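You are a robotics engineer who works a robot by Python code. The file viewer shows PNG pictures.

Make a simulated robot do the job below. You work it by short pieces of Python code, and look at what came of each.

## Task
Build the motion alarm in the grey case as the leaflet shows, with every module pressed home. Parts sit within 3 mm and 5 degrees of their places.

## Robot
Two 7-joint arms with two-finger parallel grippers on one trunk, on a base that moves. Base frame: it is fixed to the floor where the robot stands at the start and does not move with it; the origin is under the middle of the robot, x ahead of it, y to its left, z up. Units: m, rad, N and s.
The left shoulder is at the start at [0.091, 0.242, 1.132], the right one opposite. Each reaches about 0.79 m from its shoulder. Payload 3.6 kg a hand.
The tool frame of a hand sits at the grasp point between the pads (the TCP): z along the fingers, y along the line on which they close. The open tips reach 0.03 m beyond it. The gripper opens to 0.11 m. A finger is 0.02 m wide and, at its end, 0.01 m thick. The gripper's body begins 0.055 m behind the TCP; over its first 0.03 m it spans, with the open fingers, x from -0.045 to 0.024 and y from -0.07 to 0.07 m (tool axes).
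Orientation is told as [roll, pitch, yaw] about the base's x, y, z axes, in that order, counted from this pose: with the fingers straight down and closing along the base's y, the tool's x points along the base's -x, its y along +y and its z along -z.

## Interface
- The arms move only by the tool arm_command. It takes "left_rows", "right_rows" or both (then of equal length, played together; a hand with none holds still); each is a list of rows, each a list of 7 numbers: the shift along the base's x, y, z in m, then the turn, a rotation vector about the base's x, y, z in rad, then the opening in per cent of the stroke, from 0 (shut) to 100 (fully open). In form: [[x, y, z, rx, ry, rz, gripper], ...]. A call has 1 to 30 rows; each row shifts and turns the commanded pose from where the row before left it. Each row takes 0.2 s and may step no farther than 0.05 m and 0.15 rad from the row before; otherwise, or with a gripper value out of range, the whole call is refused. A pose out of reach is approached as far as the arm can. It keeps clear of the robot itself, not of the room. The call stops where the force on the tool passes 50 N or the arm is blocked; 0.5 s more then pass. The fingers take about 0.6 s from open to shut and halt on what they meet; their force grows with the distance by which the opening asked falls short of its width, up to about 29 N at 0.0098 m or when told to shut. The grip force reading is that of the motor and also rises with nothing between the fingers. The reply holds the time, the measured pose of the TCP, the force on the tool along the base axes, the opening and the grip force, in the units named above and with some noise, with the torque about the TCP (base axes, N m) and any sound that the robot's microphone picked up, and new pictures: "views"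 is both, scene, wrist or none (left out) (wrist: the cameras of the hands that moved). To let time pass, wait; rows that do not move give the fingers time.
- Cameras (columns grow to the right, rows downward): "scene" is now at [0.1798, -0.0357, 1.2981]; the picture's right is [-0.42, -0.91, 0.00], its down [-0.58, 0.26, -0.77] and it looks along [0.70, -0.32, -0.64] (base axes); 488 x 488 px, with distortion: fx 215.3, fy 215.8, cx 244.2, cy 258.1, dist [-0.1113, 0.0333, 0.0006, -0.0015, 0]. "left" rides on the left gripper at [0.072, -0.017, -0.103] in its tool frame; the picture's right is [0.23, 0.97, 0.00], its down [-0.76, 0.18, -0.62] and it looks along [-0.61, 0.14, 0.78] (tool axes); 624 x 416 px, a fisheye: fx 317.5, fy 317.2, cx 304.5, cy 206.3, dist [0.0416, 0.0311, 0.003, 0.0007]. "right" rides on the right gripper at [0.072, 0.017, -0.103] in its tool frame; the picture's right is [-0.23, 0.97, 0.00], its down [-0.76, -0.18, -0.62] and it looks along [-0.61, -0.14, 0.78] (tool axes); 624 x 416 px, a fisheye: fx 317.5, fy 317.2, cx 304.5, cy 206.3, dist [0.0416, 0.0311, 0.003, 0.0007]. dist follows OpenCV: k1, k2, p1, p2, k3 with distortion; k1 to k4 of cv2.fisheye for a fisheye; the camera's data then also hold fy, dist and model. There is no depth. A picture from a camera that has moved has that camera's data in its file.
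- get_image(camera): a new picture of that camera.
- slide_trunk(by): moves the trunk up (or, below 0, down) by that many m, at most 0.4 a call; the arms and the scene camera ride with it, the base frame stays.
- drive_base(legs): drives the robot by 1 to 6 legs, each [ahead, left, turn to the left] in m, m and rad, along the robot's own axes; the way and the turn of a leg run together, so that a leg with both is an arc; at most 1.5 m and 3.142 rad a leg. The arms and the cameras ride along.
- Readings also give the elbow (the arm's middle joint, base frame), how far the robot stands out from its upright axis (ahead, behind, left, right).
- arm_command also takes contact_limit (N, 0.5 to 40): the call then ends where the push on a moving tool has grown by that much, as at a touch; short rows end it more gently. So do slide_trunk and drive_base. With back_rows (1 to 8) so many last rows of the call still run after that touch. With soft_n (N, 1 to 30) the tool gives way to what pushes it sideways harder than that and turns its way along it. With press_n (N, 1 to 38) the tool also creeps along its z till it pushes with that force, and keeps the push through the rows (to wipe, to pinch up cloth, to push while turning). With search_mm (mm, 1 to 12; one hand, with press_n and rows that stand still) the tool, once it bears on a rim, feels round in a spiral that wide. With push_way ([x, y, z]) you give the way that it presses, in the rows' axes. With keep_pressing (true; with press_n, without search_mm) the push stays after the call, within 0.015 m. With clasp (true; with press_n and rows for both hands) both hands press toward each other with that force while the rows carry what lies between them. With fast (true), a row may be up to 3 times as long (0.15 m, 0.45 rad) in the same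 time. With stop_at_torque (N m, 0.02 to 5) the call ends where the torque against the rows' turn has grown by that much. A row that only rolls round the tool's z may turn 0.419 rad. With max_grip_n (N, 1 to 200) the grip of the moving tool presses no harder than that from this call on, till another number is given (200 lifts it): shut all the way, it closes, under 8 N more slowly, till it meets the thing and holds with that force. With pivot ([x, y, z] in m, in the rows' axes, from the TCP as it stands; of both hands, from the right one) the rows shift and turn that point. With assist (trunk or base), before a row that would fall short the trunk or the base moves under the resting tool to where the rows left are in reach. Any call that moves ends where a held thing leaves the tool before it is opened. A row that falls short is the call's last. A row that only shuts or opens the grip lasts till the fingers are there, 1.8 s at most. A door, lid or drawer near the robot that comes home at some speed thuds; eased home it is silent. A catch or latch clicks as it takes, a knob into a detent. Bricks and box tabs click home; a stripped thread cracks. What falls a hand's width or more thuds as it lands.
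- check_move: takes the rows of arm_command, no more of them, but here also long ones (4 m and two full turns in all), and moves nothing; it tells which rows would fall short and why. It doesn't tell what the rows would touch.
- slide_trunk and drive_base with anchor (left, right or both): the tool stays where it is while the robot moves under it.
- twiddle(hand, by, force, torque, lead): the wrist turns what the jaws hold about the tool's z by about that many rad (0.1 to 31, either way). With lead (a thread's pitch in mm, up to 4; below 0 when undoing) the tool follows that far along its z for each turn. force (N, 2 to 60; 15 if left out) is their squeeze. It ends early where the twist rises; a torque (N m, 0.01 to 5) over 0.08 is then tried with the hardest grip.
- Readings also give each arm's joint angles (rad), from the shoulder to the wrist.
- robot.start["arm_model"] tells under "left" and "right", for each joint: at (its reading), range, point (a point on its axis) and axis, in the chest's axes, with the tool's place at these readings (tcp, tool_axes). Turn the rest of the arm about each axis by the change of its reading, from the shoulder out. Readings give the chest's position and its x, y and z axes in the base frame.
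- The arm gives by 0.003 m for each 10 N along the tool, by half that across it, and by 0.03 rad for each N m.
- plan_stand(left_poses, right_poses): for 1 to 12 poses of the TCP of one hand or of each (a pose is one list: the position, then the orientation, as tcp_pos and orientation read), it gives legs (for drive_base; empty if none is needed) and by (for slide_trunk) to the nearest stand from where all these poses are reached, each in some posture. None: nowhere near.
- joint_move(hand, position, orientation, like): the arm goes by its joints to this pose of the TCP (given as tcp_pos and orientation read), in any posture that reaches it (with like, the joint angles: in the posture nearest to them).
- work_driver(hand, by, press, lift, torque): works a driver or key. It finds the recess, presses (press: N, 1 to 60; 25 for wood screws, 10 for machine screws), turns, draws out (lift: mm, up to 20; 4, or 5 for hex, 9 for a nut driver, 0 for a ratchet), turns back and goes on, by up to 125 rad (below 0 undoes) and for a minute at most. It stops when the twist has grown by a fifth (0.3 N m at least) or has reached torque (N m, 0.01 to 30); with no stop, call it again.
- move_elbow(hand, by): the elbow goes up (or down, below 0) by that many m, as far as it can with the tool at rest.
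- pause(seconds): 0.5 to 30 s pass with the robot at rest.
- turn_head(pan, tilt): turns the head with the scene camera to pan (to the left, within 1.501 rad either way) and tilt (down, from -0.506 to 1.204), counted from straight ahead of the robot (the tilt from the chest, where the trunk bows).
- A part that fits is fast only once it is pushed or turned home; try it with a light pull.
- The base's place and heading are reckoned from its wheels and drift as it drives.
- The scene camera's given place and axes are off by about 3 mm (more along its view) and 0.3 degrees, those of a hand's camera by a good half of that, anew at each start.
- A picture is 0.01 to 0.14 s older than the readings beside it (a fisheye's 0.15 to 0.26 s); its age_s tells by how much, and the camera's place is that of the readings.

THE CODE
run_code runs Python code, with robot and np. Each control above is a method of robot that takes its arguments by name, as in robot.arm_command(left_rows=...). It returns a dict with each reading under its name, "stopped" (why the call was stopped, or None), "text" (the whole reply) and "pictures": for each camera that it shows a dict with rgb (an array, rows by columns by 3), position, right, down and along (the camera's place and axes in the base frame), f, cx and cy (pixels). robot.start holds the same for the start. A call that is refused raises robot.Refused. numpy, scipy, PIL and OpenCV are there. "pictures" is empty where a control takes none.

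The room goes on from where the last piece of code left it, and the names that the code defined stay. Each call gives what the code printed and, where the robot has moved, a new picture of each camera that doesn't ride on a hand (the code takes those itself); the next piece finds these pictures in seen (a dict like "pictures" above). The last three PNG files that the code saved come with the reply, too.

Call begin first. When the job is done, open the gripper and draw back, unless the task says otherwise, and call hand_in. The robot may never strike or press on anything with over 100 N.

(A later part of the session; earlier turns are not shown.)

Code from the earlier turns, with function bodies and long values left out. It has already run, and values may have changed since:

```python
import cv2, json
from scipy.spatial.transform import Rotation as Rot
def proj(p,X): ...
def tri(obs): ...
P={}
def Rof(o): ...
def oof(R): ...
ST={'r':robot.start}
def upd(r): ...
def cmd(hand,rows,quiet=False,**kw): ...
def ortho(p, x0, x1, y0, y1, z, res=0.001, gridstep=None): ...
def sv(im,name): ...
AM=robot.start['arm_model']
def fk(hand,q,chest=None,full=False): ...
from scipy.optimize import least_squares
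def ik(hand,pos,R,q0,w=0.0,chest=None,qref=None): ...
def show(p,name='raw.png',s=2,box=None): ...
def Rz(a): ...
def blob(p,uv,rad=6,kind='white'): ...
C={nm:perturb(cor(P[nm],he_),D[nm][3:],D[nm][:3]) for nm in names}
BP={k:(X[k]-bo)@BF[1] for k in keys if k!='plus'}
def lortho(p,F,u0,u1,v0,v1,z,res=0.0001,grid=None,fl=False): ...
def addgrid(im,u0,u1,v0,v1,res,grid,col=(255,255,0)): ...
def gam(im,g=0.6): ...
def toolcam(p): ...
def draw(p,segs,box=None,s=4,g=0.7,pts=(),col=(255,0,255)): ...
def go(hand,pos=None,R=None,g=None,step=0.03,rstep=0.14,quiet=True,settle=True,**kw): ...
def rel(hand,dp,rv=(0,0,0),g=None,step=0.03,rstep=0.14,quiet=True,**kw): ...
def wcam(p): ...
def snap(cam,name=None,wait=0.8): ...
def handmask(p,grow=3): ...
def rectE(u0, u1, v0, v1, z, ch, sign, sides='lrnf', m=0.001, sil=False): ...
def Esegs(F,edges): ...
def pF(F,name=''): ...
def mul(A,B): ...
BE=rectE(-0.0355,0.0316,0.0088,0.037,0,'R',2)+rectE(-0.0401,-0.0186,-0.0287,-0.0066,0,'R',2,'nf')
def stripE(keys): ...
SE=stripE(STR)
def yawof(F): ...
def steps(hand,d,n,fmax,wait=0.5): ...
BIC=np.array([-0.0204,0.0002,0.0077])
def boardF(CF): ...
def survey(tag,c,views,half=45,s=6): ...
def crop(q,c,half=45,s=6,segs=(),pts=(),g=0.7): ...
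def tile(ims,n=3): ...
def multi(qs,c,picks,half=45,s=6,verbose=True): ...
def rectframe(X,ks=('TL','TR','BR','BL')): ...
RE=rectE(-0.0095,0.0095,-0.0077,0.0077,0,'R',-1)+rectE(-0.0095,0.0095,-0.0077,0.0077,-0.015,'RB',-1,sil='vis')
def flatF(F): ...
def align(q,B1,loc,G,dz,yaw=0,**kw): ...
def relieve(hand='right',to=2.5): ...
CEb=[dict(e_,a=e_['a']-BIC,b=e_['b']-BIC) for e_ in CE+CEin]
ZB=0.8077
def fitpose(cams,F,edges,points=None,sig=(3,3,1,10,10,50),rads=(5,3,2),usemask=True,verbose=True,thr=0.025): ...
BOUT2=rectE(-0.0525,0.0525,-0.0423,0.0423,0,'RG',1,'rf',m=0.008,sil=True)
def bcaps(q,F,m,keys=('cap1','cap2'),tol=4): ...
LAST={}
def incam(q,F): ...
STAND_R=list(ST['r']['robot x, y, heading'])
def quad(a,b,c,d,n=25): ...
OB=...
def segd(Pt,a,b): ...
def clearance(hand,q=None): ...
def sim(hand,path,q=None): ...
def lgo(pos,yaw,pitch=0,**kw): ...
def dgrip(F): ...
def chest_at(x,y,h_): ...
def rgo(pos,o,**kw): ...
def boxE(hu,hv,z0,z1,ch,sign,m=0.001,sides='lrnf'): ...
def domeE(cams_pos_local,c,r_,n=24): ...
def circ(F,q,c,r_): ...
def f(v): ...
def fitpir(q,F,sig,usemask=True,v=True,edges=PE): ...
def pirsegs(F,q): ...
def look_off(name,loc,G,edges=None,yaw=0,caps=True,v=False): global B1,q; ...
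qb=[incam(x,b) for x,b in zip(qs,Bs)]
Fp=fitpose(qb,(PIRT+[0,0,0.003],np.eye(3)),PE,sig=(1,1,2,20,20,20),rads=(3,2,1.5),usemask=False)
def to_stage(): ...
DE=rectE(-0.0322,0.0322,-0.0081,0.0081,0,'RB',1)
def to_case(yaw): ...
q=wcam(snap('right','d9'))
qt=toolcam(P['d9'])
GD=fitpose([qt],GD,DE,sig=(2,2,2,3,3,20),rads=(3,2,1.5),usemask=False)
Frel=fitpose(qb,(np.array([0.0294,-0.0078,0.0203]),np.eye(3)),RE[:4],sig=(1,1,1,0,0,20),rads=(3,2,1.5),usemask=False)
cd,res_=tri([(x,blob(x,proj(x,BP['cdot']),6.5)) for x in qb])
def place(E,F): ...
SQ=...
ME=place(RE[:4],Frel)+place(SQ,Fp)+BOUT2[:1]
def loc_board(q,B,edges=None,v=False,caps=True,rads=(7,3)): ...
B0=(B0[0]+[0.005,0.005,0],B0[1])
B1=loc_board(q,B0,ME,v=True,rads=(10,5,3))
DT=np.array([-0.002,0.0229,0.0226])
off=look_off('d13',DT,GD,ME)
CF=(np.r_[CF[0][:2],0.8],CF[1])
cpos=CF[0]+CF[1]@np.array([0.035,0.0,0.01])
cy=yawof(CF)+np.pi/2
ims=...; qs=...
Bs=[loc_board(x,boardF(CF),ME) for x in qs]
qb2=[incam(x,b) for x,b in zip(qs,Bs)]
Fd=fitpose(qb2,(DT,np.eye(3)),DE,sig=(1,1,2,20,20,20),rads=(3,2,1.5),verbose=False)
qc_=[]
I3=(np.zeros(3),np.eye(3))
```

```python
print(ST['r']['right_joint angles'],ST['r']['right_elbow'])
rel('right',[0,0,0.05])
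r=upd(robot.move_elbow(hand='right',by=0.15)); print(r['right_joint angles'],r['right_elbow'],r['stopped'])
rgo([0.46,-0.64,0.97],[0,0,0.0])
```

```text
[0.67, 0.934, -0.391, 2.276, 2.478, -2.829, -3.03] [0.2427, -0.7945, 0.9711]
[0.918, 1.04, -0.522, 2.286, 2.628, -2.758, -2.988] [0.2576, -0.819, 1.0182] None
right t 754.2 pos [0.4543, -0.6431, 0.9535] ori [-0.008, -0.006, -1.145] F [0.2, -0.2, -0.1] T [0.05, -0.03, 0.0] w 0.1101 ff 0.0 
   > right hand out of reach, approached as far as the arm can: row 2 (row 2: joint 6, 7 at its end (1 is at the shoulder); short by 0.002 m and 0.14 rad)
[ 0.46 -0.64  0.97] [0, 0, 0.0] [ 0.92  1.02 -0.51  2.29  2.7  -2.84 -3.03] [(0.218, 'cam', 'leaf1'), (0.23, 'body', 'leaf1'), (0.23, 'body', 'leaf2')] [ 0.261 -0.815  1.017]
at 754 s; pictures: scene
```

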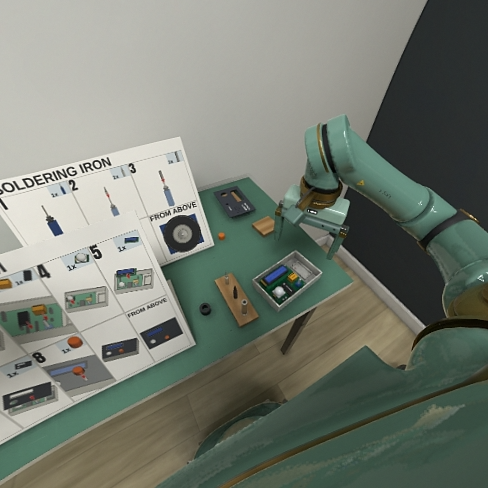

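```python
r=rel('right',[0,0,0.02],(0,0,-5.1),quiet=False); print(r['right_joint angles'],r['right_elbow'])
if r['right_elbow'][2]<1.12:
    r=upd(robot.move_elbow(hand='right',by=0.12)); print(r['right_joint angles'],r['right_elbow'],r['stopped'])
to_stage()
btc=np.array([0.575,0.11,0.81])
rgo([0.55,0.12,0.93],[0,0,0.3],g=70)
q=wcam(snap('right','t0')); show(q)
sv(ortho(q,0.50,0.66,0.02,0.20,0.8175,0.0002,0.02),'o.png')
```

```text
right t 762.4 pos [0.4537, -0.6428, 0.9725] ori [-0.008, 0.0, 0.031] F [-0.4, 0.2, 1.2] T [0.0, 0.03, -0.02] w 0.1101 ff 0.1 
[1.726, 1.253, -1.405, 2.288, 2.334, -2.066, 1.531] [0.246, -0.8425, 1.1311]
[ 0.44 -0.62  0.99] [0, 0, 0.5] [ 1.74  1.23 -1.34  2.36  2.44 -2.12  1.2 ] [(0.215, 'body', 'leaf1'), (0.239, 'wrist', 'leaf1'), (0.255, 'fore', 'leaf1')] [ 0.254 -0.838  1.134]
[ 0.431 -0.63   1.09 ] [0, 0, 0.5] [ 2.24  1.21 -1.53  2.25  2.86 -2.31  1.28] [(0.255, 'body', 'leaf1'), (0.278, 'wrist', 'leaf1'), (0.312, 'fore', 'leaf1')] [ 0.246 -0.834  1.195]
base [0.1474, 0.3707, -0.178] stopped None chest [0.2184, 0.3593, 1.1358]
right t 771.9 pos [0.4509, 0.0249, 1.0913] ori [-0.003, 0.002, 0.501] F [0.5, 0.0, 0.0] T [-0.03, -0.01, -0.04] w 0.094 ff 0.0 
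[0.4509, 0.0249, 1.0913]
[0.5  0.1  1.02] [0, 0, 0.3] [ 2.03  0.93 -1.58  2.23  2.49 -2.01  1.5 ] [(0.123, 'body', 'leaf1'), (0.141, 'body', 'iron'), (0.155, 'wrist', 'leaf1')] [ 0.354 -0.147  1.186]
[0.55 0.12 0.93] [0, 0, 0.3] [ 1.76  0.79 -1.6   2.07  2.15 -1.87  1.4 ] [(0.041, 'body', 'leaf1'), (0.057, 'body', 'iron'), (0.072, 'wrist', 'iron')] [ 0.395 -0.123  1.129]
at 776 s; pictures: scene, raw.png, o.png
```

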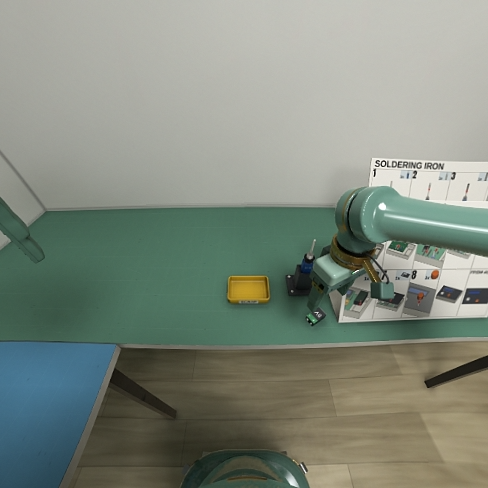

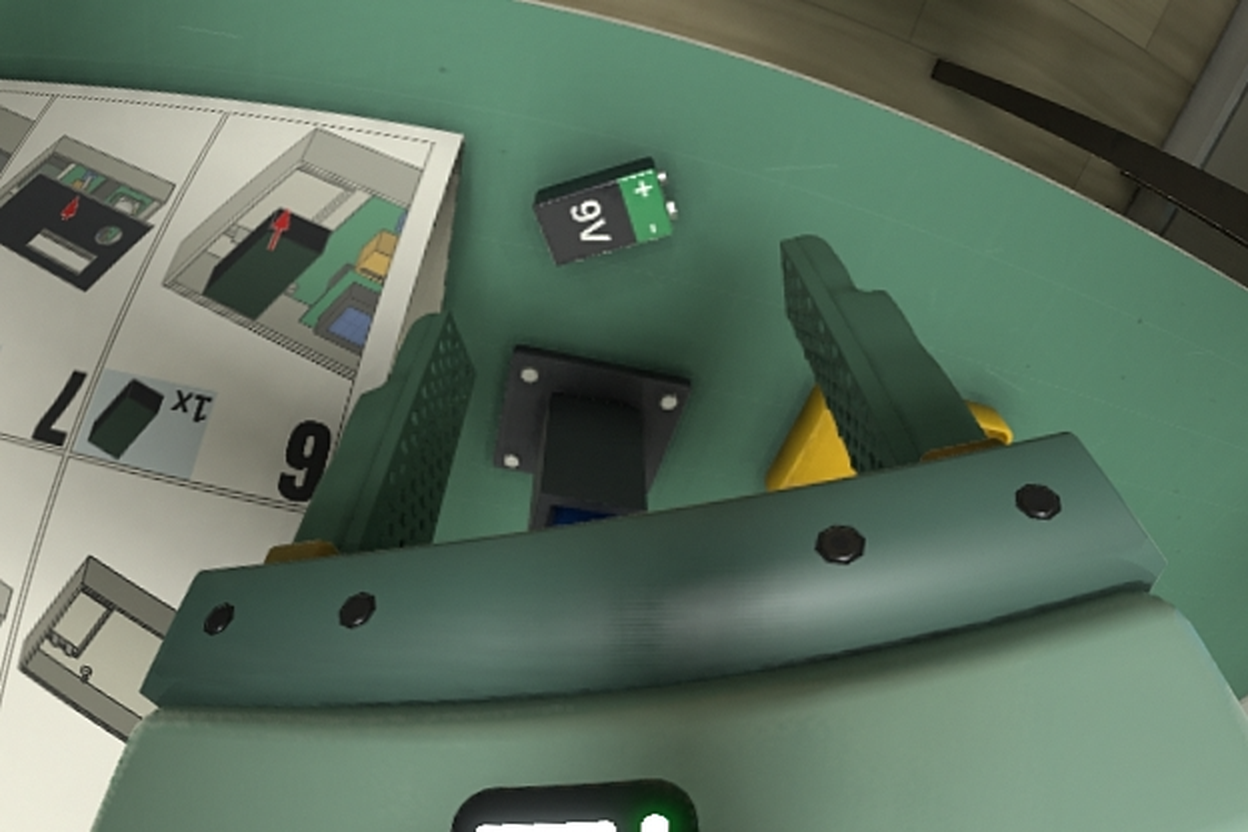

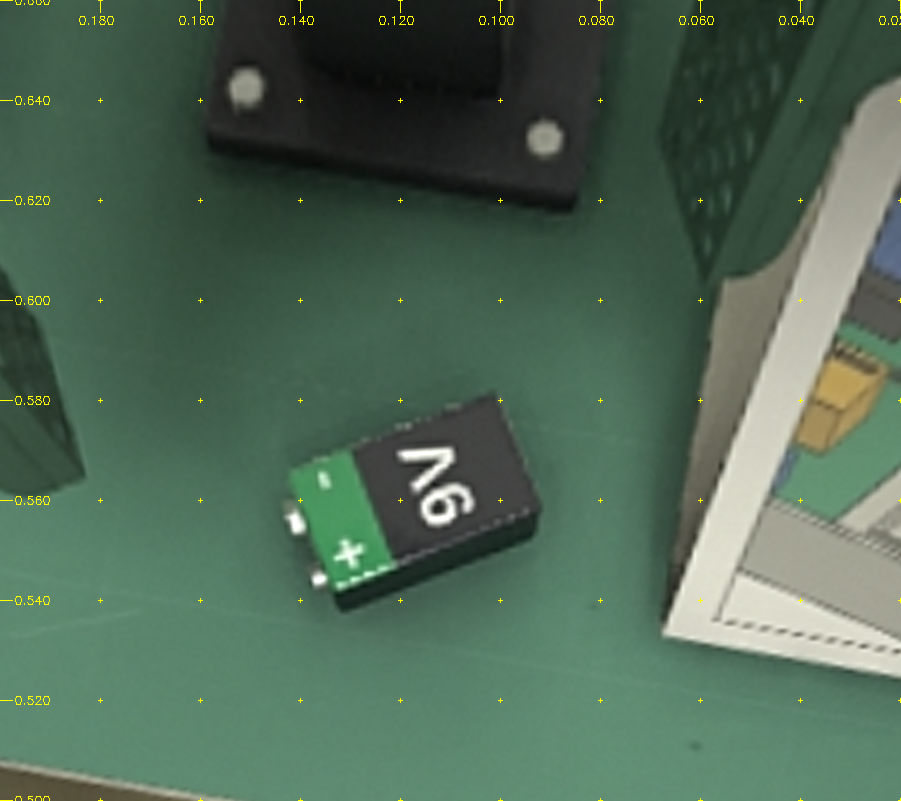

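```python
q=wcam(snap('right','t1')); sv(cv2.resize(gam(q['rgb'],0.7),None,fx=2,fy=2,interpolation=cv2.INTER_CUBIC),'a.png')
```

```text
at 777 s; pictures: scene, a.png
```

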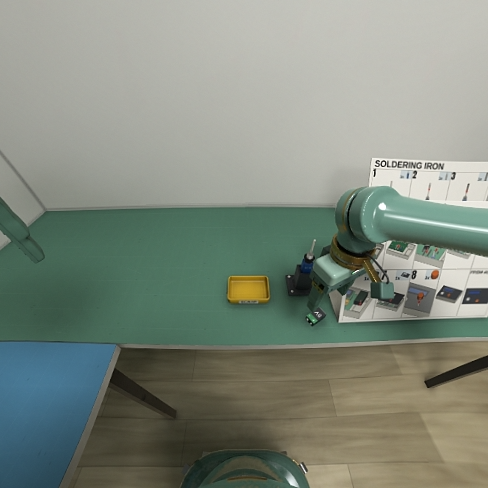

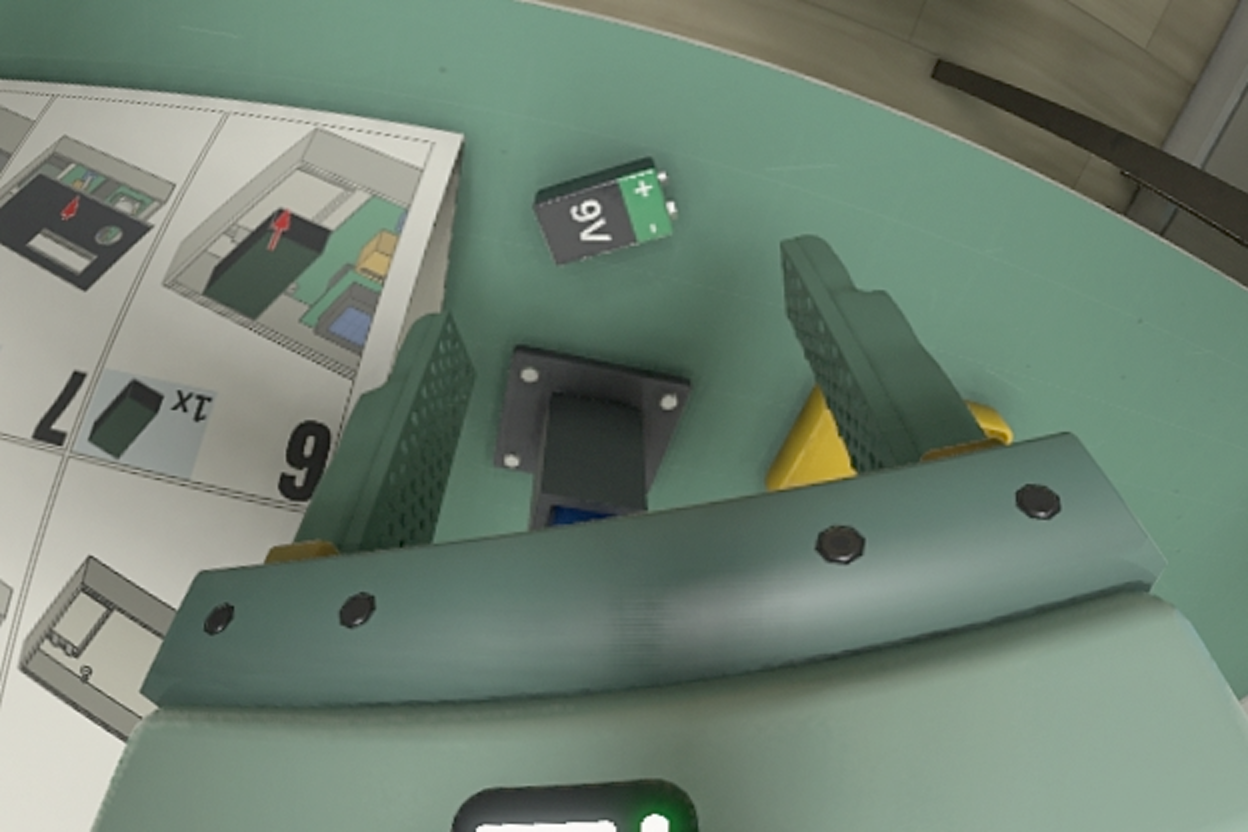

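```python
print(list(P.keys())); print(list(C.keys()))
im=draw(q,[],(60,40,260,240),5); sv(np.ascontiguousarray(im[::-1,::-1]),'a.png')
print(CF, LAST['case'])
```

```text
['scene0', 'left0', 'right0', 's1', 'top4', 'top3', 'top2', 'top1', 'bot2', 'bot3', 'bot4', 'sv1', 'sv2', 'h1', 'h2', 'h3', 'self1', 'c1', 'k0', 'k1', 'k2', 'k3', 'k4', 'k5', 'k6', 'k7', 'k8', 'k9', 'k10', 't00', 't01', 't02', 't10', 't11', 't12', 't20', 't21', 't22', 't30', 't31', 't32', 'b0', 'b1', 'b2', 'b3', 'b4', 'b5', 'g40', 'g18', 'g0', 'bh', 'bh2', 'bh3', 'bl', 'bc1', 'bc2', 'bc3', 'bc4', 'bi0', 'bi1', 'bi2', 'r0', 'r1', 'r2', 'r3', 'r4', 'rl', 'r5', 'r6', 'c0', 'cc0', 'cc1', 'cc2', 'cc3', 'kl', 'k11', 'ci0', 'ci1', 'ci2', 'ci3', 'L1', 'L2', 'L3', 'L4', 'L5', 'L6', 'L7', 'L8', 'L9', 'L10', 'L11', 'L12', 'L13', 'L14', 'L15', 'L16', 'L17', 'L18', 's0', 's2', 's3', 's4', 's5', 's6', 's7', 's8', 's9', 's10', 's11', 's12', 's13', 's14', 'pi0', 'pi1', 'pi2', 'pi3', 'd0', 'd1', 'd2', 'd3', 'd5', 'd6', 'd7', 'd8', 'd9', 'd10', 'd11', 'd13', 'di0', 'di1', 'di2', 'di3', 'di4', 't0', 't1']
['b0', 'b1', 'b2', 'b3', 'b4', 'b5', 'k0', 'k1', 'k2', 'k3', 'k4', 'k5', 'k6', 'k7', 'k8', 'k9', 'k10', 't00', 't20', 't30', 'r0', 'r1', 'r2', 'r3', 'r4', 'c0', 'cc0', 'cc1', 'cc2', 'cc3', 'ci0', 'ci1', 'ci2', 'ci3', 'L1', 'L2', 'L3', 'L4', 'L5', 'L6', 'pi0', 'pi1', 'pi2', 'pi3', 'di0', 'di1', 'di2', 'di3', 'di4']
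(array([ 0.4571, -0.6209,  0.8   ]), array([[-0.006,  1.   ,  0.   ],
       [-1.   , -0.006, -0.   ],
       [-0.   ,  0.   ,  1.   ]])) (array([ 0.4562, -0.6212,  0.8001]), array([[-0.0081,  1.    , -0.    ],
       [-1.    , -0.0081,  0.0002],
       [ 0.0002,  0.    ,  1.    ]]))
at 777 s; pictures: a.png
```

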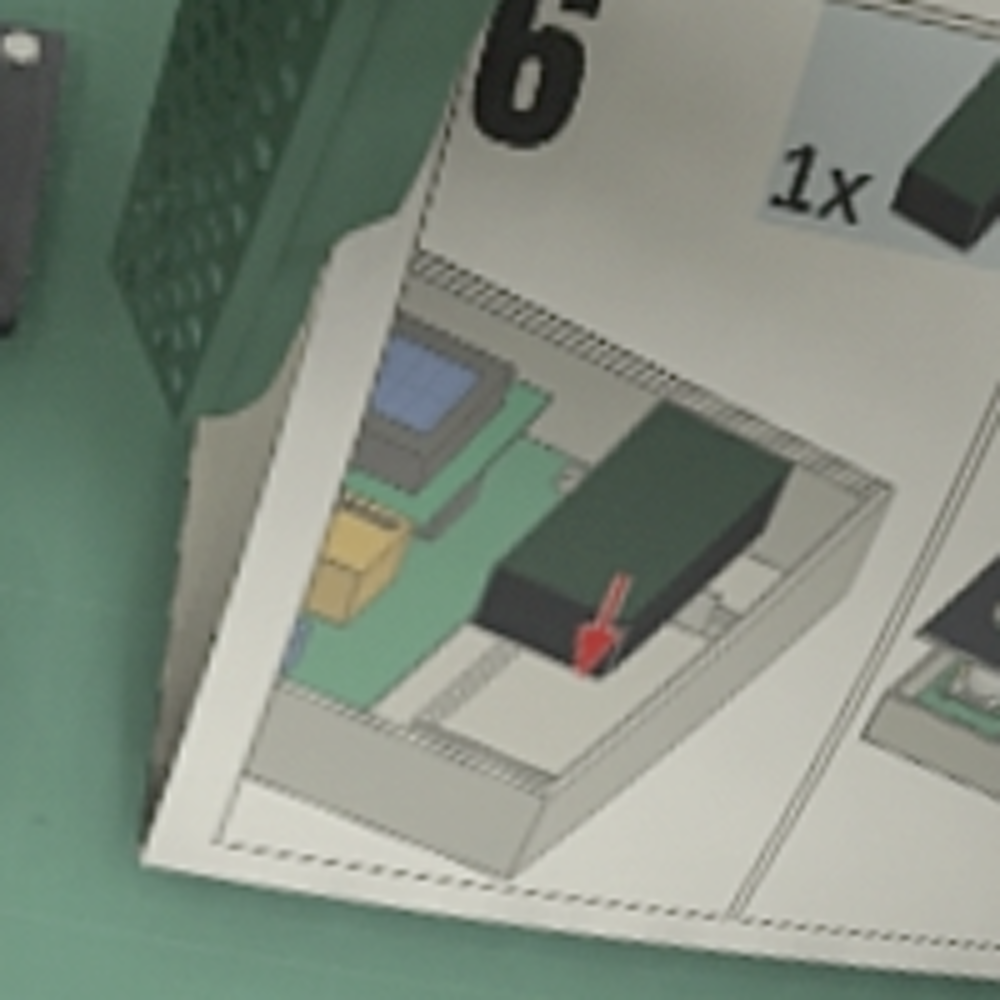

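```python
ims=[]
for k in ['k0','k1','k2','k3','k4','k5','k6','k7','k8','k9','k10','di4']:
    qq=C[k]; c=np.array([0.453,-0.681,0.805])
    ims.append(crop(qq,c,70,3.4))
    cv2.putText(ims[-1],k,(3,34),0,0.7,(255,0,0),2)
sv(tile(ims,4),'a.png')
```

```text
at 777 s; pictures: a.png
```

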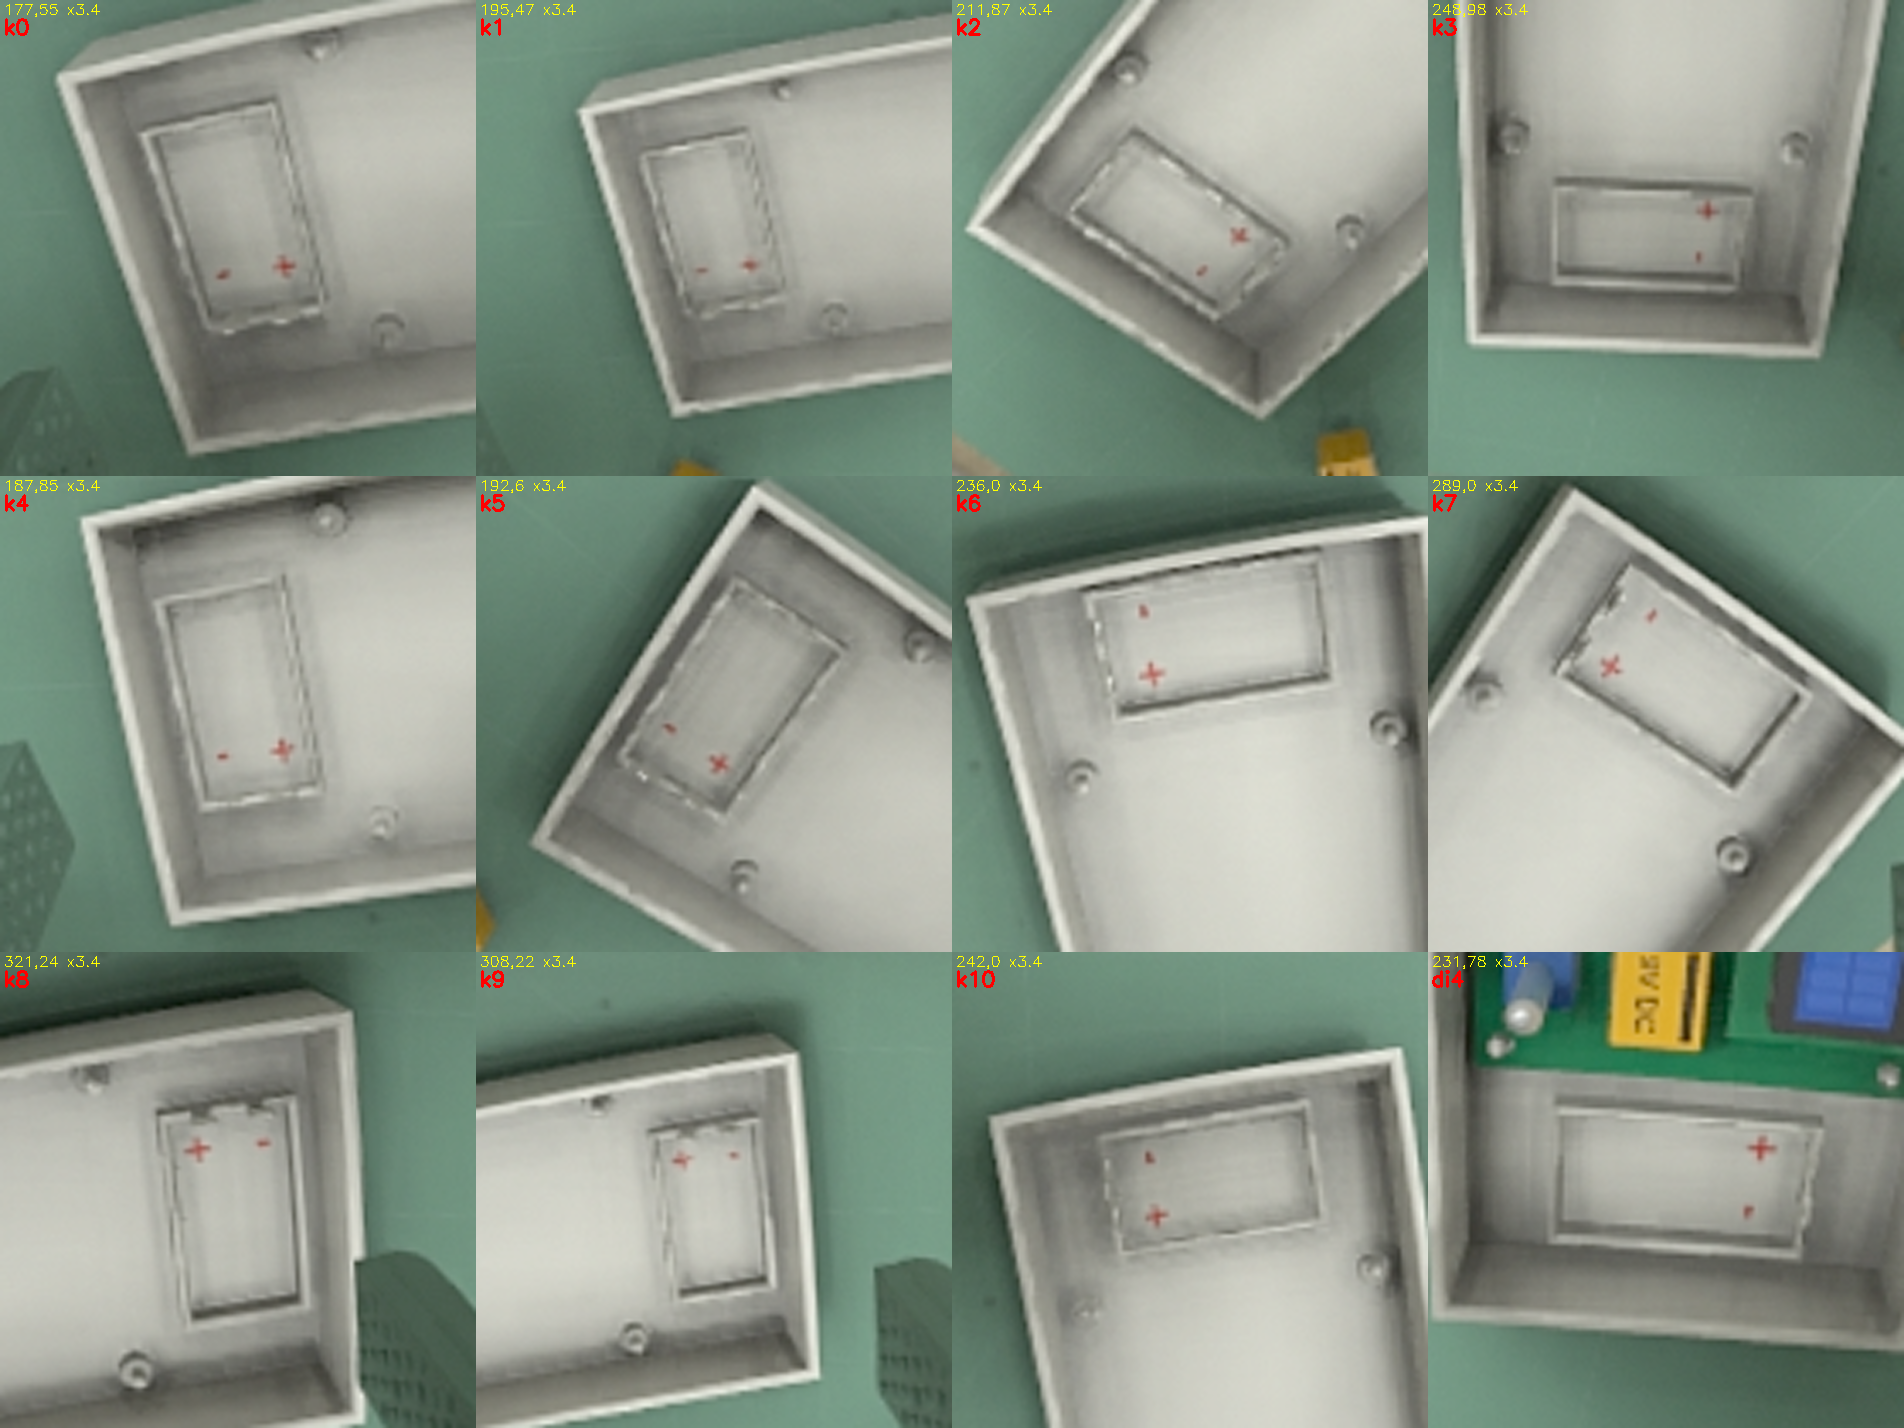

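```python
for k in ['di4','k3','k6']:
    print(k,oof(C[k]['T'][1]),np.round(C[k]['T'][0],3),C[k]['q'])
print([j['range'] for j in robot.start['arm_model']['right']['joints']] if 'joints' in robot.start['arm_model']['right'] else robot.start['arm_model']['right'].keys())
print(ST['r']['right_joint angles'])
c=np.array([0.562,0.117,0.8175])
qs,ims=survey('bt',c,[(0.38,0.0,0.90,0),(0.38,-0.03,0.92,0),(0.38,0.05,0.90,0),(0.9,0.01,0.92,0),(-0.1,0.01,0.92,0)],half=50,s=6)
print(clearance('right'))
sv(tile(ims,3),'a.png')
```

```text
di4 [-0.008  -0.0069 -1.2694] [ 0.455 -0.646  0.902] [0.67, 0.934, -0.391, 2.276, 2.478, -2.829, -3.03]
Traceback (most recent call last):
  File "code100", line 2, in <module>
    print(k,oof(C[k]['T'][1]),np.round(C[k]['T'][0],3),C[k]['q'])
                ~~~~^^^^^
KeyError: 'T'
at 777 s; pictures: none, as the robot has not moved
```

```python
print(ST['r']['right_joint angles'])
c=np.array([0.562,0.117,0.8175])
qs,ims=survey('bt',c,[(0.38,0.0,0.90,0),(0.38,-0.02,0.93,0),(0.38,0.05,0.90,0),(0.9,0.02,0.93,0),(-0.1,0.02,0.93,0)],half=50,s=6)
print(clearance('right'))
sv(tile(ims,3),'a.png')
```

```text
[1.761, 0.794, -1.6, 2.072, 2.143, -1.866, 1.395]
([(0.059, 'body', 'leaf1'), (0.077, 'body', 'iron'), (0.081, 'wrist', 'iron')], array([ 0.39 , -0.126,  1.137]))
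at 789 s; pictures: scene, a.png
```

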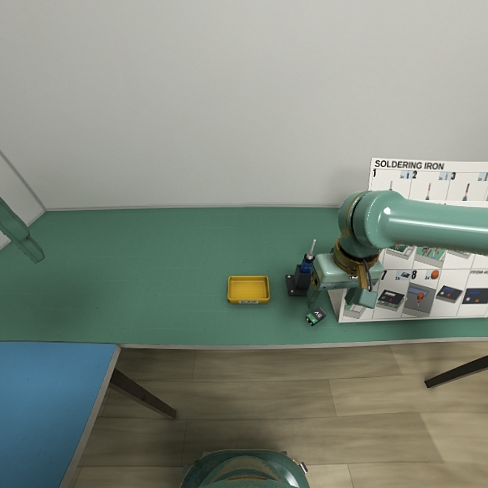

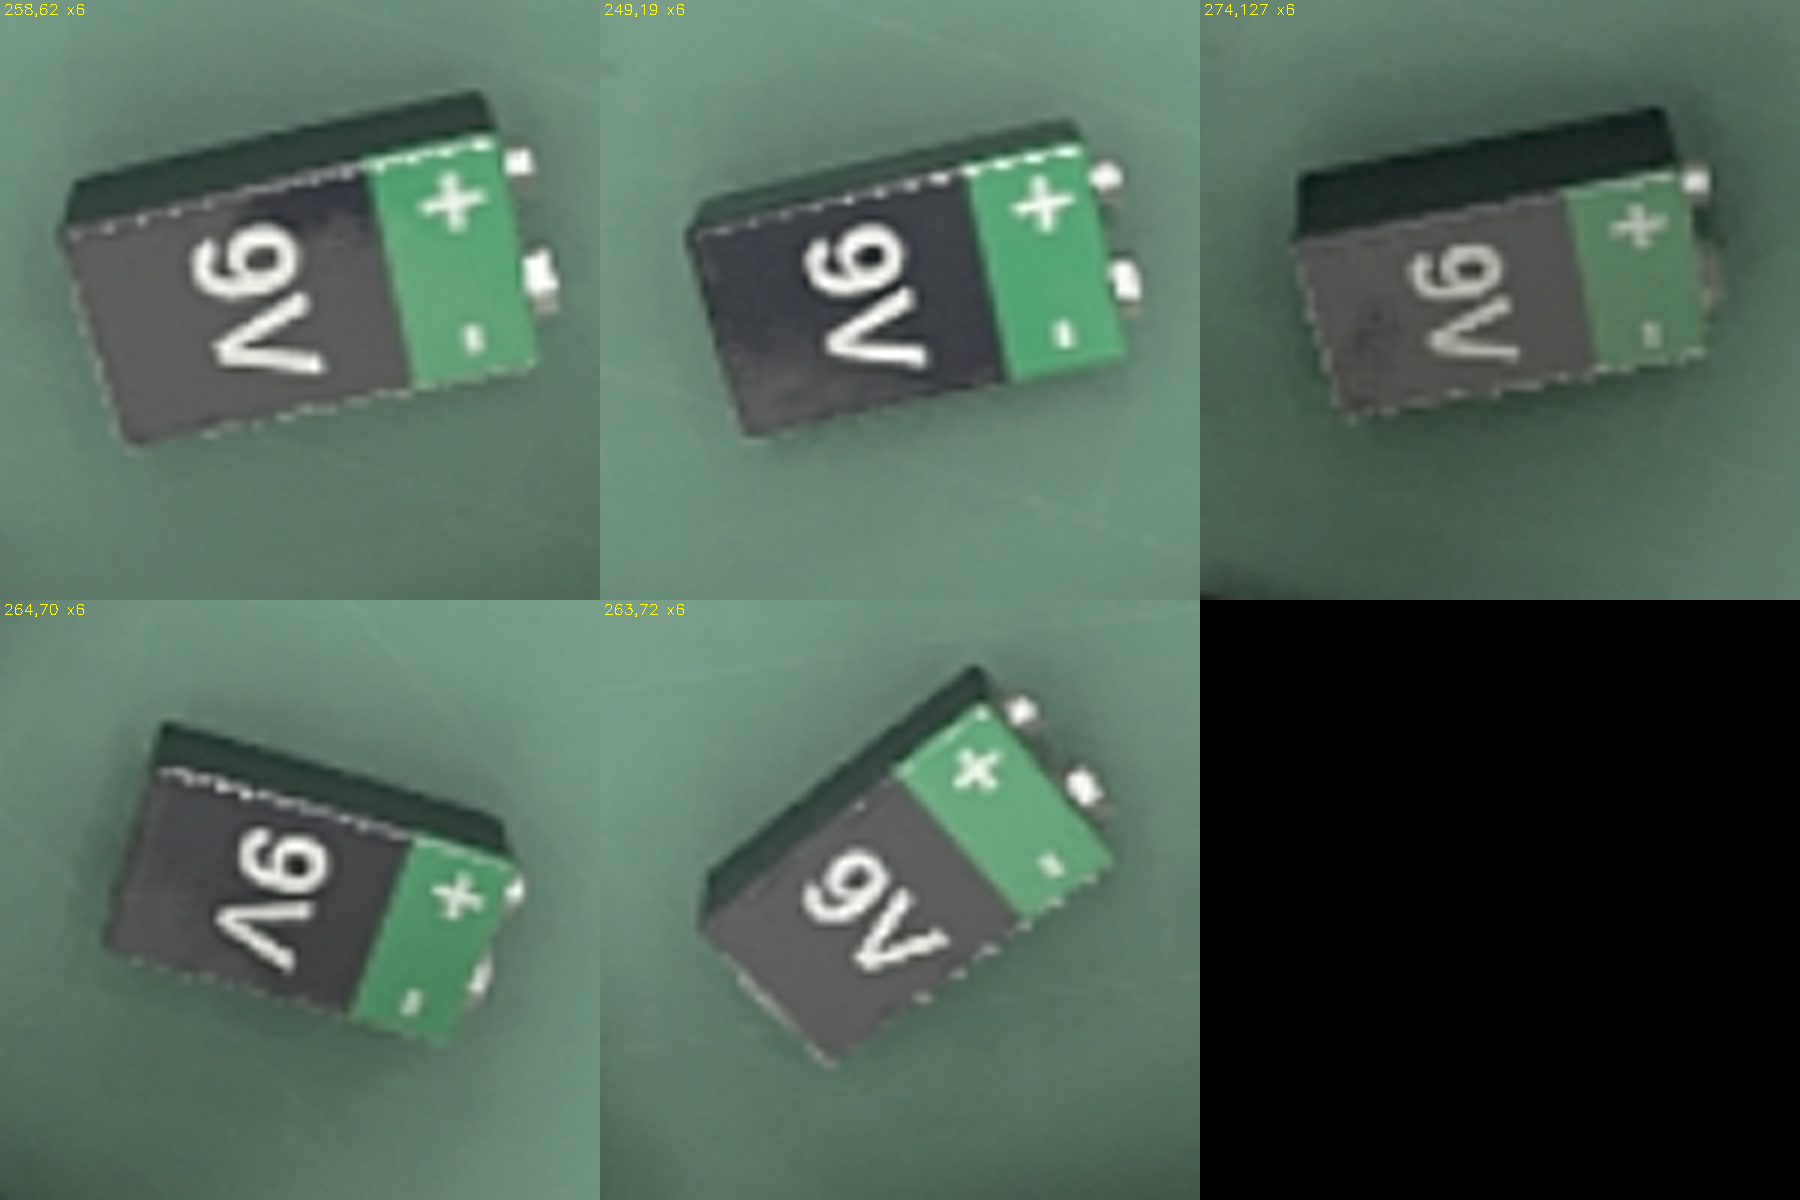

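```python
picks=[dict(TL=(498,137),TR=(538,368),BR=(125,446),BL=(62,234),p=(453,202),m=(473,338),gl=(367,166),gr=(413,388),tp=(519,162),tm=(541,278),bTL=(484,90),bBL=(75,184)),
dict(TL=(484,147),TR=(528,355),BR=(146,438),BL=(90,233),p=(443,204),m=(465,333),gl=(365,173),gr=(408,382),tp=(506,177),tm=(526,280),bTL=(474,118),bBL=(102,198)),
dict(TL=(482,170),TR=(505,357),BR=(143,422),BL=(93,241),p=(438,226),m=(452,334),gl=(363,192),gr=(397,372),tp=(496,182),bTL=(463,107),bBL=(98,175)),
dict(TL=(518,265),TR=(446,450),BR=(102,345),BL=(152,167),p=(456,295),m=(412,402),gl=(415,240),gr=(351,417),bTL=(500,218),bBL=(163,120)),
dict(TL=(387,102),TR=(516,262),BR=(230,467),BL=(97,327),p=(377,170),m=(451,264),gl=(293,170),gr=(424,322),tp=(421,110),tm=(484,187),bTL=(378,63),bBL=(107,274))]
XB,qB=multi(qs,c,picks,50,6)
FB=rectframe(XB)
# reach test at the case
ch=(np.array(ST['r']['chest position']),np.array(ST['r']['chest axes']).T); x0,y0,h0=ST['r']['robot x, y, heading']
def chest_at(x,y,h,dz=0):
    l=Rz(-h0)@(ch[0]-[x0,y0,0]); return (np.array([x,y,dz])+Rz(h)@l, Rz(h-h0)@ch[1])
print(ch, AM['right']['range'])
q0=np.array(C['di4']['q'])
for st in [STAND_R,(0.15,-0.18,-0.181),(0.17,-0.13,-0.181),(0.15,-0.25,-0.6),(0.17,-0.2,-0.5)]:
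    qq,e=ik('right',np.array([0.453,-0.68,0.846]),Rof([0,0,-1.62]),q0,w=0.01,chest=chest_at(*st))
    print(st,np.round(qq,2),round(e,4),np.round(fk('right',qq,chest_at(*st),True)[2][3],3))
```

```text
BL [558.4  92.  815.7]
BR [581.1 101.1 817.5]
TL [541.7 133.7 816.3]
TR [565.  142.7 818. ]
bBL [557.6  92.  801.1]
bTL [541.2 133.5 801.2]
gl [546.5 121.3 817.1]
gr [569.4 130.1 818.1]
m [562.9 135.3 817.9]
p [548.8 130.3 817.7]
tm [556.8 141.6 813. ]
tp [545.5 137.2 811.2]
rms px 0.2898361537535262 cam shifts [[-0.1, 0.2, 0.2], [0.2, -0.2, 0.4], [-0.1, 0.2, -0.3], [-0.4, -0.1, -0.5], [0.3, -0.1, 0.1]]
size 24.8 44.8 slope 0.0715139576511891 0.012596898829342064
 [561.5 117.4 816.9] rpy [0.     0.     0.3754]
{'BL': [-12.2, -22.5, -1.2], 'BR': [12.2, -22.3, 0.6], 'TL': [-12.5, 22.5, -0.6], 'TR': [12.5, 22.3, 1.1], 'bBL': [-13.0, -22.2, -15.8], 'bTL': [-13.0, 22.4, -15.7], 'gl': [-12.6, 9.1, 0.2], 'gr': [12.0, 9.0, 1.2], 'm': [7.9, 16.1, 1.0], 'p': [-7.1, 16.7, 0.8], 'tm': [4.4, 24.3, -3.9], 'tp': [-7.6, 24.3, -5.7]}
(array([0.2182, 0.3595, 1.1344]), array([[ 0.9648,  0.1769,  0.1945],
       [-0.1734,  0.9842, -0.0349],
       [-0.1976,  0.    ,  0.9803]])) [[-1.15192, 2.96706], [-0.40143, 2.56563], [-2.56563, 2.56563], [0.03491, 2.51327], [-2.86234, 2.86234], [-2.86234, 2.86234], [-3.00197, 3.00197]]
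[0.1247, -0.2829, -0.181] [ 0.39  0.78 -0.15  2.18  2.23 -2.85 -2.97] 0.0001 [ 0.202 -0.761  0.916]
(0.15, -0.18, -0.181) [ 0.33  0.95 -0.02  2.    2.29 -2.86 -3.  ] 0.2473 [ 0.202 -0.691  0.954]
(0.17, -0.13, -0.181) [ 0.27  1.02  0.04  1.92  2.28 -2.86 -3.  ] 0.3962 [ 0.209 -0.651  0.971]
(0.15, -0.25, -0.6) [ 0.96  0.47 -0.77  1.79  2.17 -2.86 -3.  ] 0.1304 [ 0.197 -0.722  0.938]
(0.17, -0.2, -0.5) [ 0.87  0.69 -0.63  1.86  2.23 -2.86 -3.  ] 0.2093 [ 0.199 -0.7    0.948]
at 789 s; pictures: none, as the robot has not moved
```

```python
rng=np.array(AM['right']['range'])
def marg(pos,R,chest,q0):
    def f(q):
        t,Rt=fk('right',q,chest); m=np.minimum(q-rng[:,0],rng[:,1]-q)
        return np.r_[(t-pos)*100,10*Rot.from_matrix(Rt@R.T).as_rotvec(),np.maximum(0,0.5-m)**2,0.01*(q-q0)]
    s=least_squares(f,np.clip(q0,rng[:,0]+1e-3,rng[:,1]-1e-3),bounds=(rng[:,0],rng[:,1]),max_nfev=100)
    return s.x,np.linalg.norm(s.fun[:6])
for st in [STAND_R,(0.11,-0.35,-0.181),(0.10,-0.42,-0.181),(0.07,-0.28,-0.181),(0.05,-0.38,-0.181),(0.12,-0.40,0.1)]:
  for dz in (0,0.08):
    qq,e=marg(np.array([0.453,-0.68,0.846]),Rof([0,0,-1.62]),chest_at(*st,dz),q0)
    print(st,dz,np.round(qq,2),round(e,4),np.round(fk('right',qq,chest_at(*st,dz),True)[2][3],3))
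print(AM['right']['axis']); print(ST['r'].keys()); print(ST['r']['trunk travel'] if 'trunk travel' in ST['r'] else '')
print(ST['r']['text'])
```

```text
[0.1247, -0.2829, -0.181] 0 [ 0.4   0.8  -0.16  2.17  2.2  -2.8  -3.  ] 0.0378 [ 0.202 -0.765  0.92 ]
[0.1247, -0.2829, -0.181] 0.08 [ 0.35  0.63 -0.23  2.    1.96 -2.86 -3.  ] 1.854 [ 0.204 -0.722  0.961]
(0.11, -0.35, -0.181) 0 [ 0.61  0.79 -0.5   2.21  2.11 -2.66 -2.86] 0.0137 [ 0.23  -0.832  0.931]
(0.11, -0.35, -0.181) 0.08 [ 0.35  0.48 -0.3   2.06  1.85 -2.86 -3.  ] 0.6415 [ 0.201 -0.75   0.938]
(0.1, -0.42, -0.181) 0 [ 0.85  0.73 -0.85  2.21  2.04 -2.52 -2.7 ] 0.0028 [ 0.275 -0.89   0.946]
(0.1, -0.42, -0.181) 0.08 [ 0.45  0.48 -0.56  2.08  1.69 -2.64 -2.98] 0.0458 [ 0.217 -0.817  0.942]
(0.07, -0.28, -0.181) 0 [ 0.6   0.71 -0.29  1.97  2.18 -2.86 -3.  ] 0.1712 [ 0.199 -0.749  0.92 ]
(0.07, -0.28, -0.181) 0.08 [ 0.55  0.57 -0.34  1.79  1.93 -2.86 -3.  ] 2.3029 [ 0.203 -0.711  0.969]
(0.05, -0.38, -0.181) 0 [ 0.82  0.65 -0.66  2.01  2.07 -2.65 -2.86] 0.0127 [ 0.231 -0.834  0.933]
(0.05, -0.38, -0.181) 0.08 [ 0.54  0.36 -0.4   1.86  1.78 -2.86 -3.  ] 0.6966 [ 0.2   -0.751  0.94 ]
(0.12, -0.4, 0.1) 0 [ 0.07  0.94 -0.05  2.51  2.05 -2.55 -2.74] 0.0185 [ 0.265 -0.879  0.943]
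(0.12, -0.4, 0.1) 0.08 [-0.07  0.41  0.08  2.35  1.77 -2.86 -3.  ] 0.1789 [ 0.2   -0.761  0.928]
[[0.0, -1.0, 0.0002], [-0.834, -0.0001, -0.5517], [-0.3326, -0.7978, 0.5029], [-0.2937, 0.5943, 0.7487], [0.9558, 0.1948, 0.2203], [0.7259, -0.5848, -0.3621], [0.1987, -0.0019, -0.9801]]
dict_keys(['stopped', 'text', 'time', 'left_tcp_pos', 'left_orientation', 'left_wrist_force', 'left_wrist_torque', 'left_gripper_width', 'left_finger_force', 'left_joint angles', 'left_elbow', 'right_tcp_pos', 'right_orientation', 'right_wrist_force', 'right_wrist_torque', 'right_gripper_width', 'right_finger_force', 'right_joint angles', 'right_elbow', 'trunk travel left (down, up)', 'robot x, y, heading', 'stands out', 'chest position', 'chest axes', 'head pan, tilt', 'pictures', 'arm_model', "left joints allow a turn about the tool's z of", 'left_mean force', 'right_mean force', "right joints allow a turn about the tool's z of", 'right hand out of reach, approached as far as the arm can', 'left hand out of reach, approached as far as the arm can', 'stopped in row 17 (right hand)', 'stopped in row 12 (right hand)', 'stopped in row 7 (right hand)', 'heard', 'stopped in row 5 (right hand)', 'stopped in row 9 (left hand)', 'stopped in row 10 (left hand)'])

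time: 789.1
left_tcp_pos: [0.4948, 0.561, 1.17]
left_orientation: [-0.005, 0.0, 0.604]
left_wrist_force: [1.0, -0.2, -1.2]
left_mean force: [-0.02, 0.08, -0.06]
left_wrist_torque: [-0.03, -0.05, 0.01]
left_gripper_width: 0.0659
left_finger_force: 0.0
left_joint angles: [2.691, 1.07, -1.696, 2.239, -1.627, 2.29, -1.953]
left_elbow: [0.4328, 0.83, 1.2684]
right_tcp_pos: [0.5412, 0.1191, 0.929]
right_orientation: [-0.002, -0.008, -0.096]
right_wrist_force: [-0.1, -0.2, -0.2]
right_mean force: [0.2, -0.01, -0.2]
right_wrist_torque: [0.0, 0.01, -0.01]
right_gripper_width: 0.0769
right_finger_force: 0.0
right_joint angles: [1.808, 0.81, -1.658, 2.115, 2.129, -1.82, 1.794]
right_elbow: [0.3934, -0.1249, 1.1405]
trunk travel left (down, up): [-0.249, 0.514]
robot x, y, heading: [0.1474, 0.3705, -0.178]
stands out: [0.485, 0.322, 0.565, 0.512]
chest position: [0.2182, 0.3595, 1.1344]
chest axes: [[0.9648, -0.1734, -0.1976], [0.1769, 0.9842, 0.0], [0.1945, -0.0349, 0.9803]]
head pan, tilt: [0.0, 0.798]
at 789 s; pictures: none, as the robot has not moved
```

```python
FB=(np.array([0.5615,0.1174,0.8175]),Rz(0.3754))
rgo([0.5615,0.1174,0.875],[0,0,0.3754],g=0)
cmd('right',[[0,0,0,0,0,0,0]],quiet=True)
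go('right',[0.5615,0.1174,0.853],Rof([0,0,0.3754]),step=0.008,contact_limit=3)
r=steps('right',(0,0,-0.0008),12,1.8)
```

```text
[0.562 0.117 0.875] [0, 0, 0.3754] [ 1.62  0.77 -1.61  2.    1.98 -1.8   1.25] [(0.006, 'body', 'leaf1'), (0.042, 'body', 'iron'), (0.048, 'wrist', 'leaf1')] [ 0.397 -0.117  1.093]
0 fk [562.7 118.  851.7] z 0.8526 F [-0.6 -1.1  0.3] T [-0.02, 0.02, 0.0] w 0.0001 []
1 fk [562.1 118.8 850.4] z 0.852 F [ 0.1 -0.3 -0.3] T [-0.02, -0.01, -0.02] w 0.0001 []
2 fk [562.3 117.6 849.5] z 0.8505 F [-0.2 -0.7  0.2] T [0.01, 0.01, 0.01] w 0.0001 []
3 fk [562.1 117.8 849.3] z 0.8509 F [ 0.5 -0.3 -0.1] T [-0.03, -0.01, 0.02] w 0.0001 []
4 fk [562.5 117.7 849.2] z 0.8504 F [ 0.6 -0.2 -0.2] T [-0.01, -0.02, 0.02] w 0.0001 []
5 fk [562.  118.4 847.8] z 0.8489 F [ 0.7 -0.1 -0.8] T [0.0, 0.0, 0.0] w 0.0001 []
6 fk [561.8 118.1 846.4] z 0.8488 F [-0.3  0.3 -0.1] T [-0.04, 0.02, 0.0] w 0.0001 []
7 fk [562.7 118.1 846.5] z 0.8483 F [-0.2  0.6 -0.7] T [-0.01, -0.01, -0.04] w 0.0001 []
8 fk [562.1 118.2 846.1] z 0.847 F [0.4 0.2 1. ] T [0.03, -0.03, 0.0] w 0.0001 []
9 fk [562.2 117.9 846. ] z 0.847 F [-0.8  2.3  3.6] T [0.07, -0.04, 0.01] w 0.0001 []
at 802 s; pictures: scene
```

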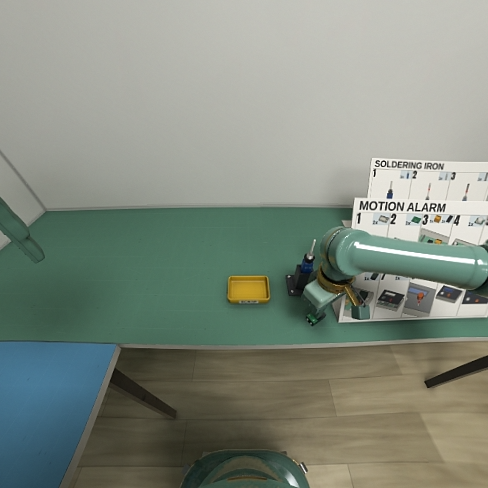

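```python
rel('right',[0,0,0.008],step=0.004)
q=wcam(snap('right','t2')); print(q['T'][0],clearance('right'))
print({k:(np.round(o.min(0),3),np.round(o.max(0),3)) for k,o in OB.items()})
edge=[(np.array([0.533,0.067,0.805]),np.array([0.668,0.044,1.068]))]
sv(draw(q,edge,None,2),'a.png')
s_=snap('scene'); sv(cv2.resize(s_['rgb'][230:350,280:400],None,fx=8,fy=8,interpolation=cv2.INTER_CUBIC),'b.png')
```

```text
[0.562  0.1183 0.8528] ([(-0.002, 'body', 'leaf1'), (0.04, 'wrist', 'leaf1'), (0.043, 'body', 'iron')], array([ 0.397, -0.115,  1.08 ]))
{'leaf1': (array([ 0.461, -0.377,  0.805]), array([0.693, 0.058, 1.068])), 'leaf2': (array([ 0.673, -0.572,  0.805]), array([ 0.893, -0.132,  1.067])), 'iron': (array([0.67 , 0.105, 0.8  ]), array([0.67 , 0.105, 1.   ]))}
at 804 s; pictures: scene, a.png, b.png
```

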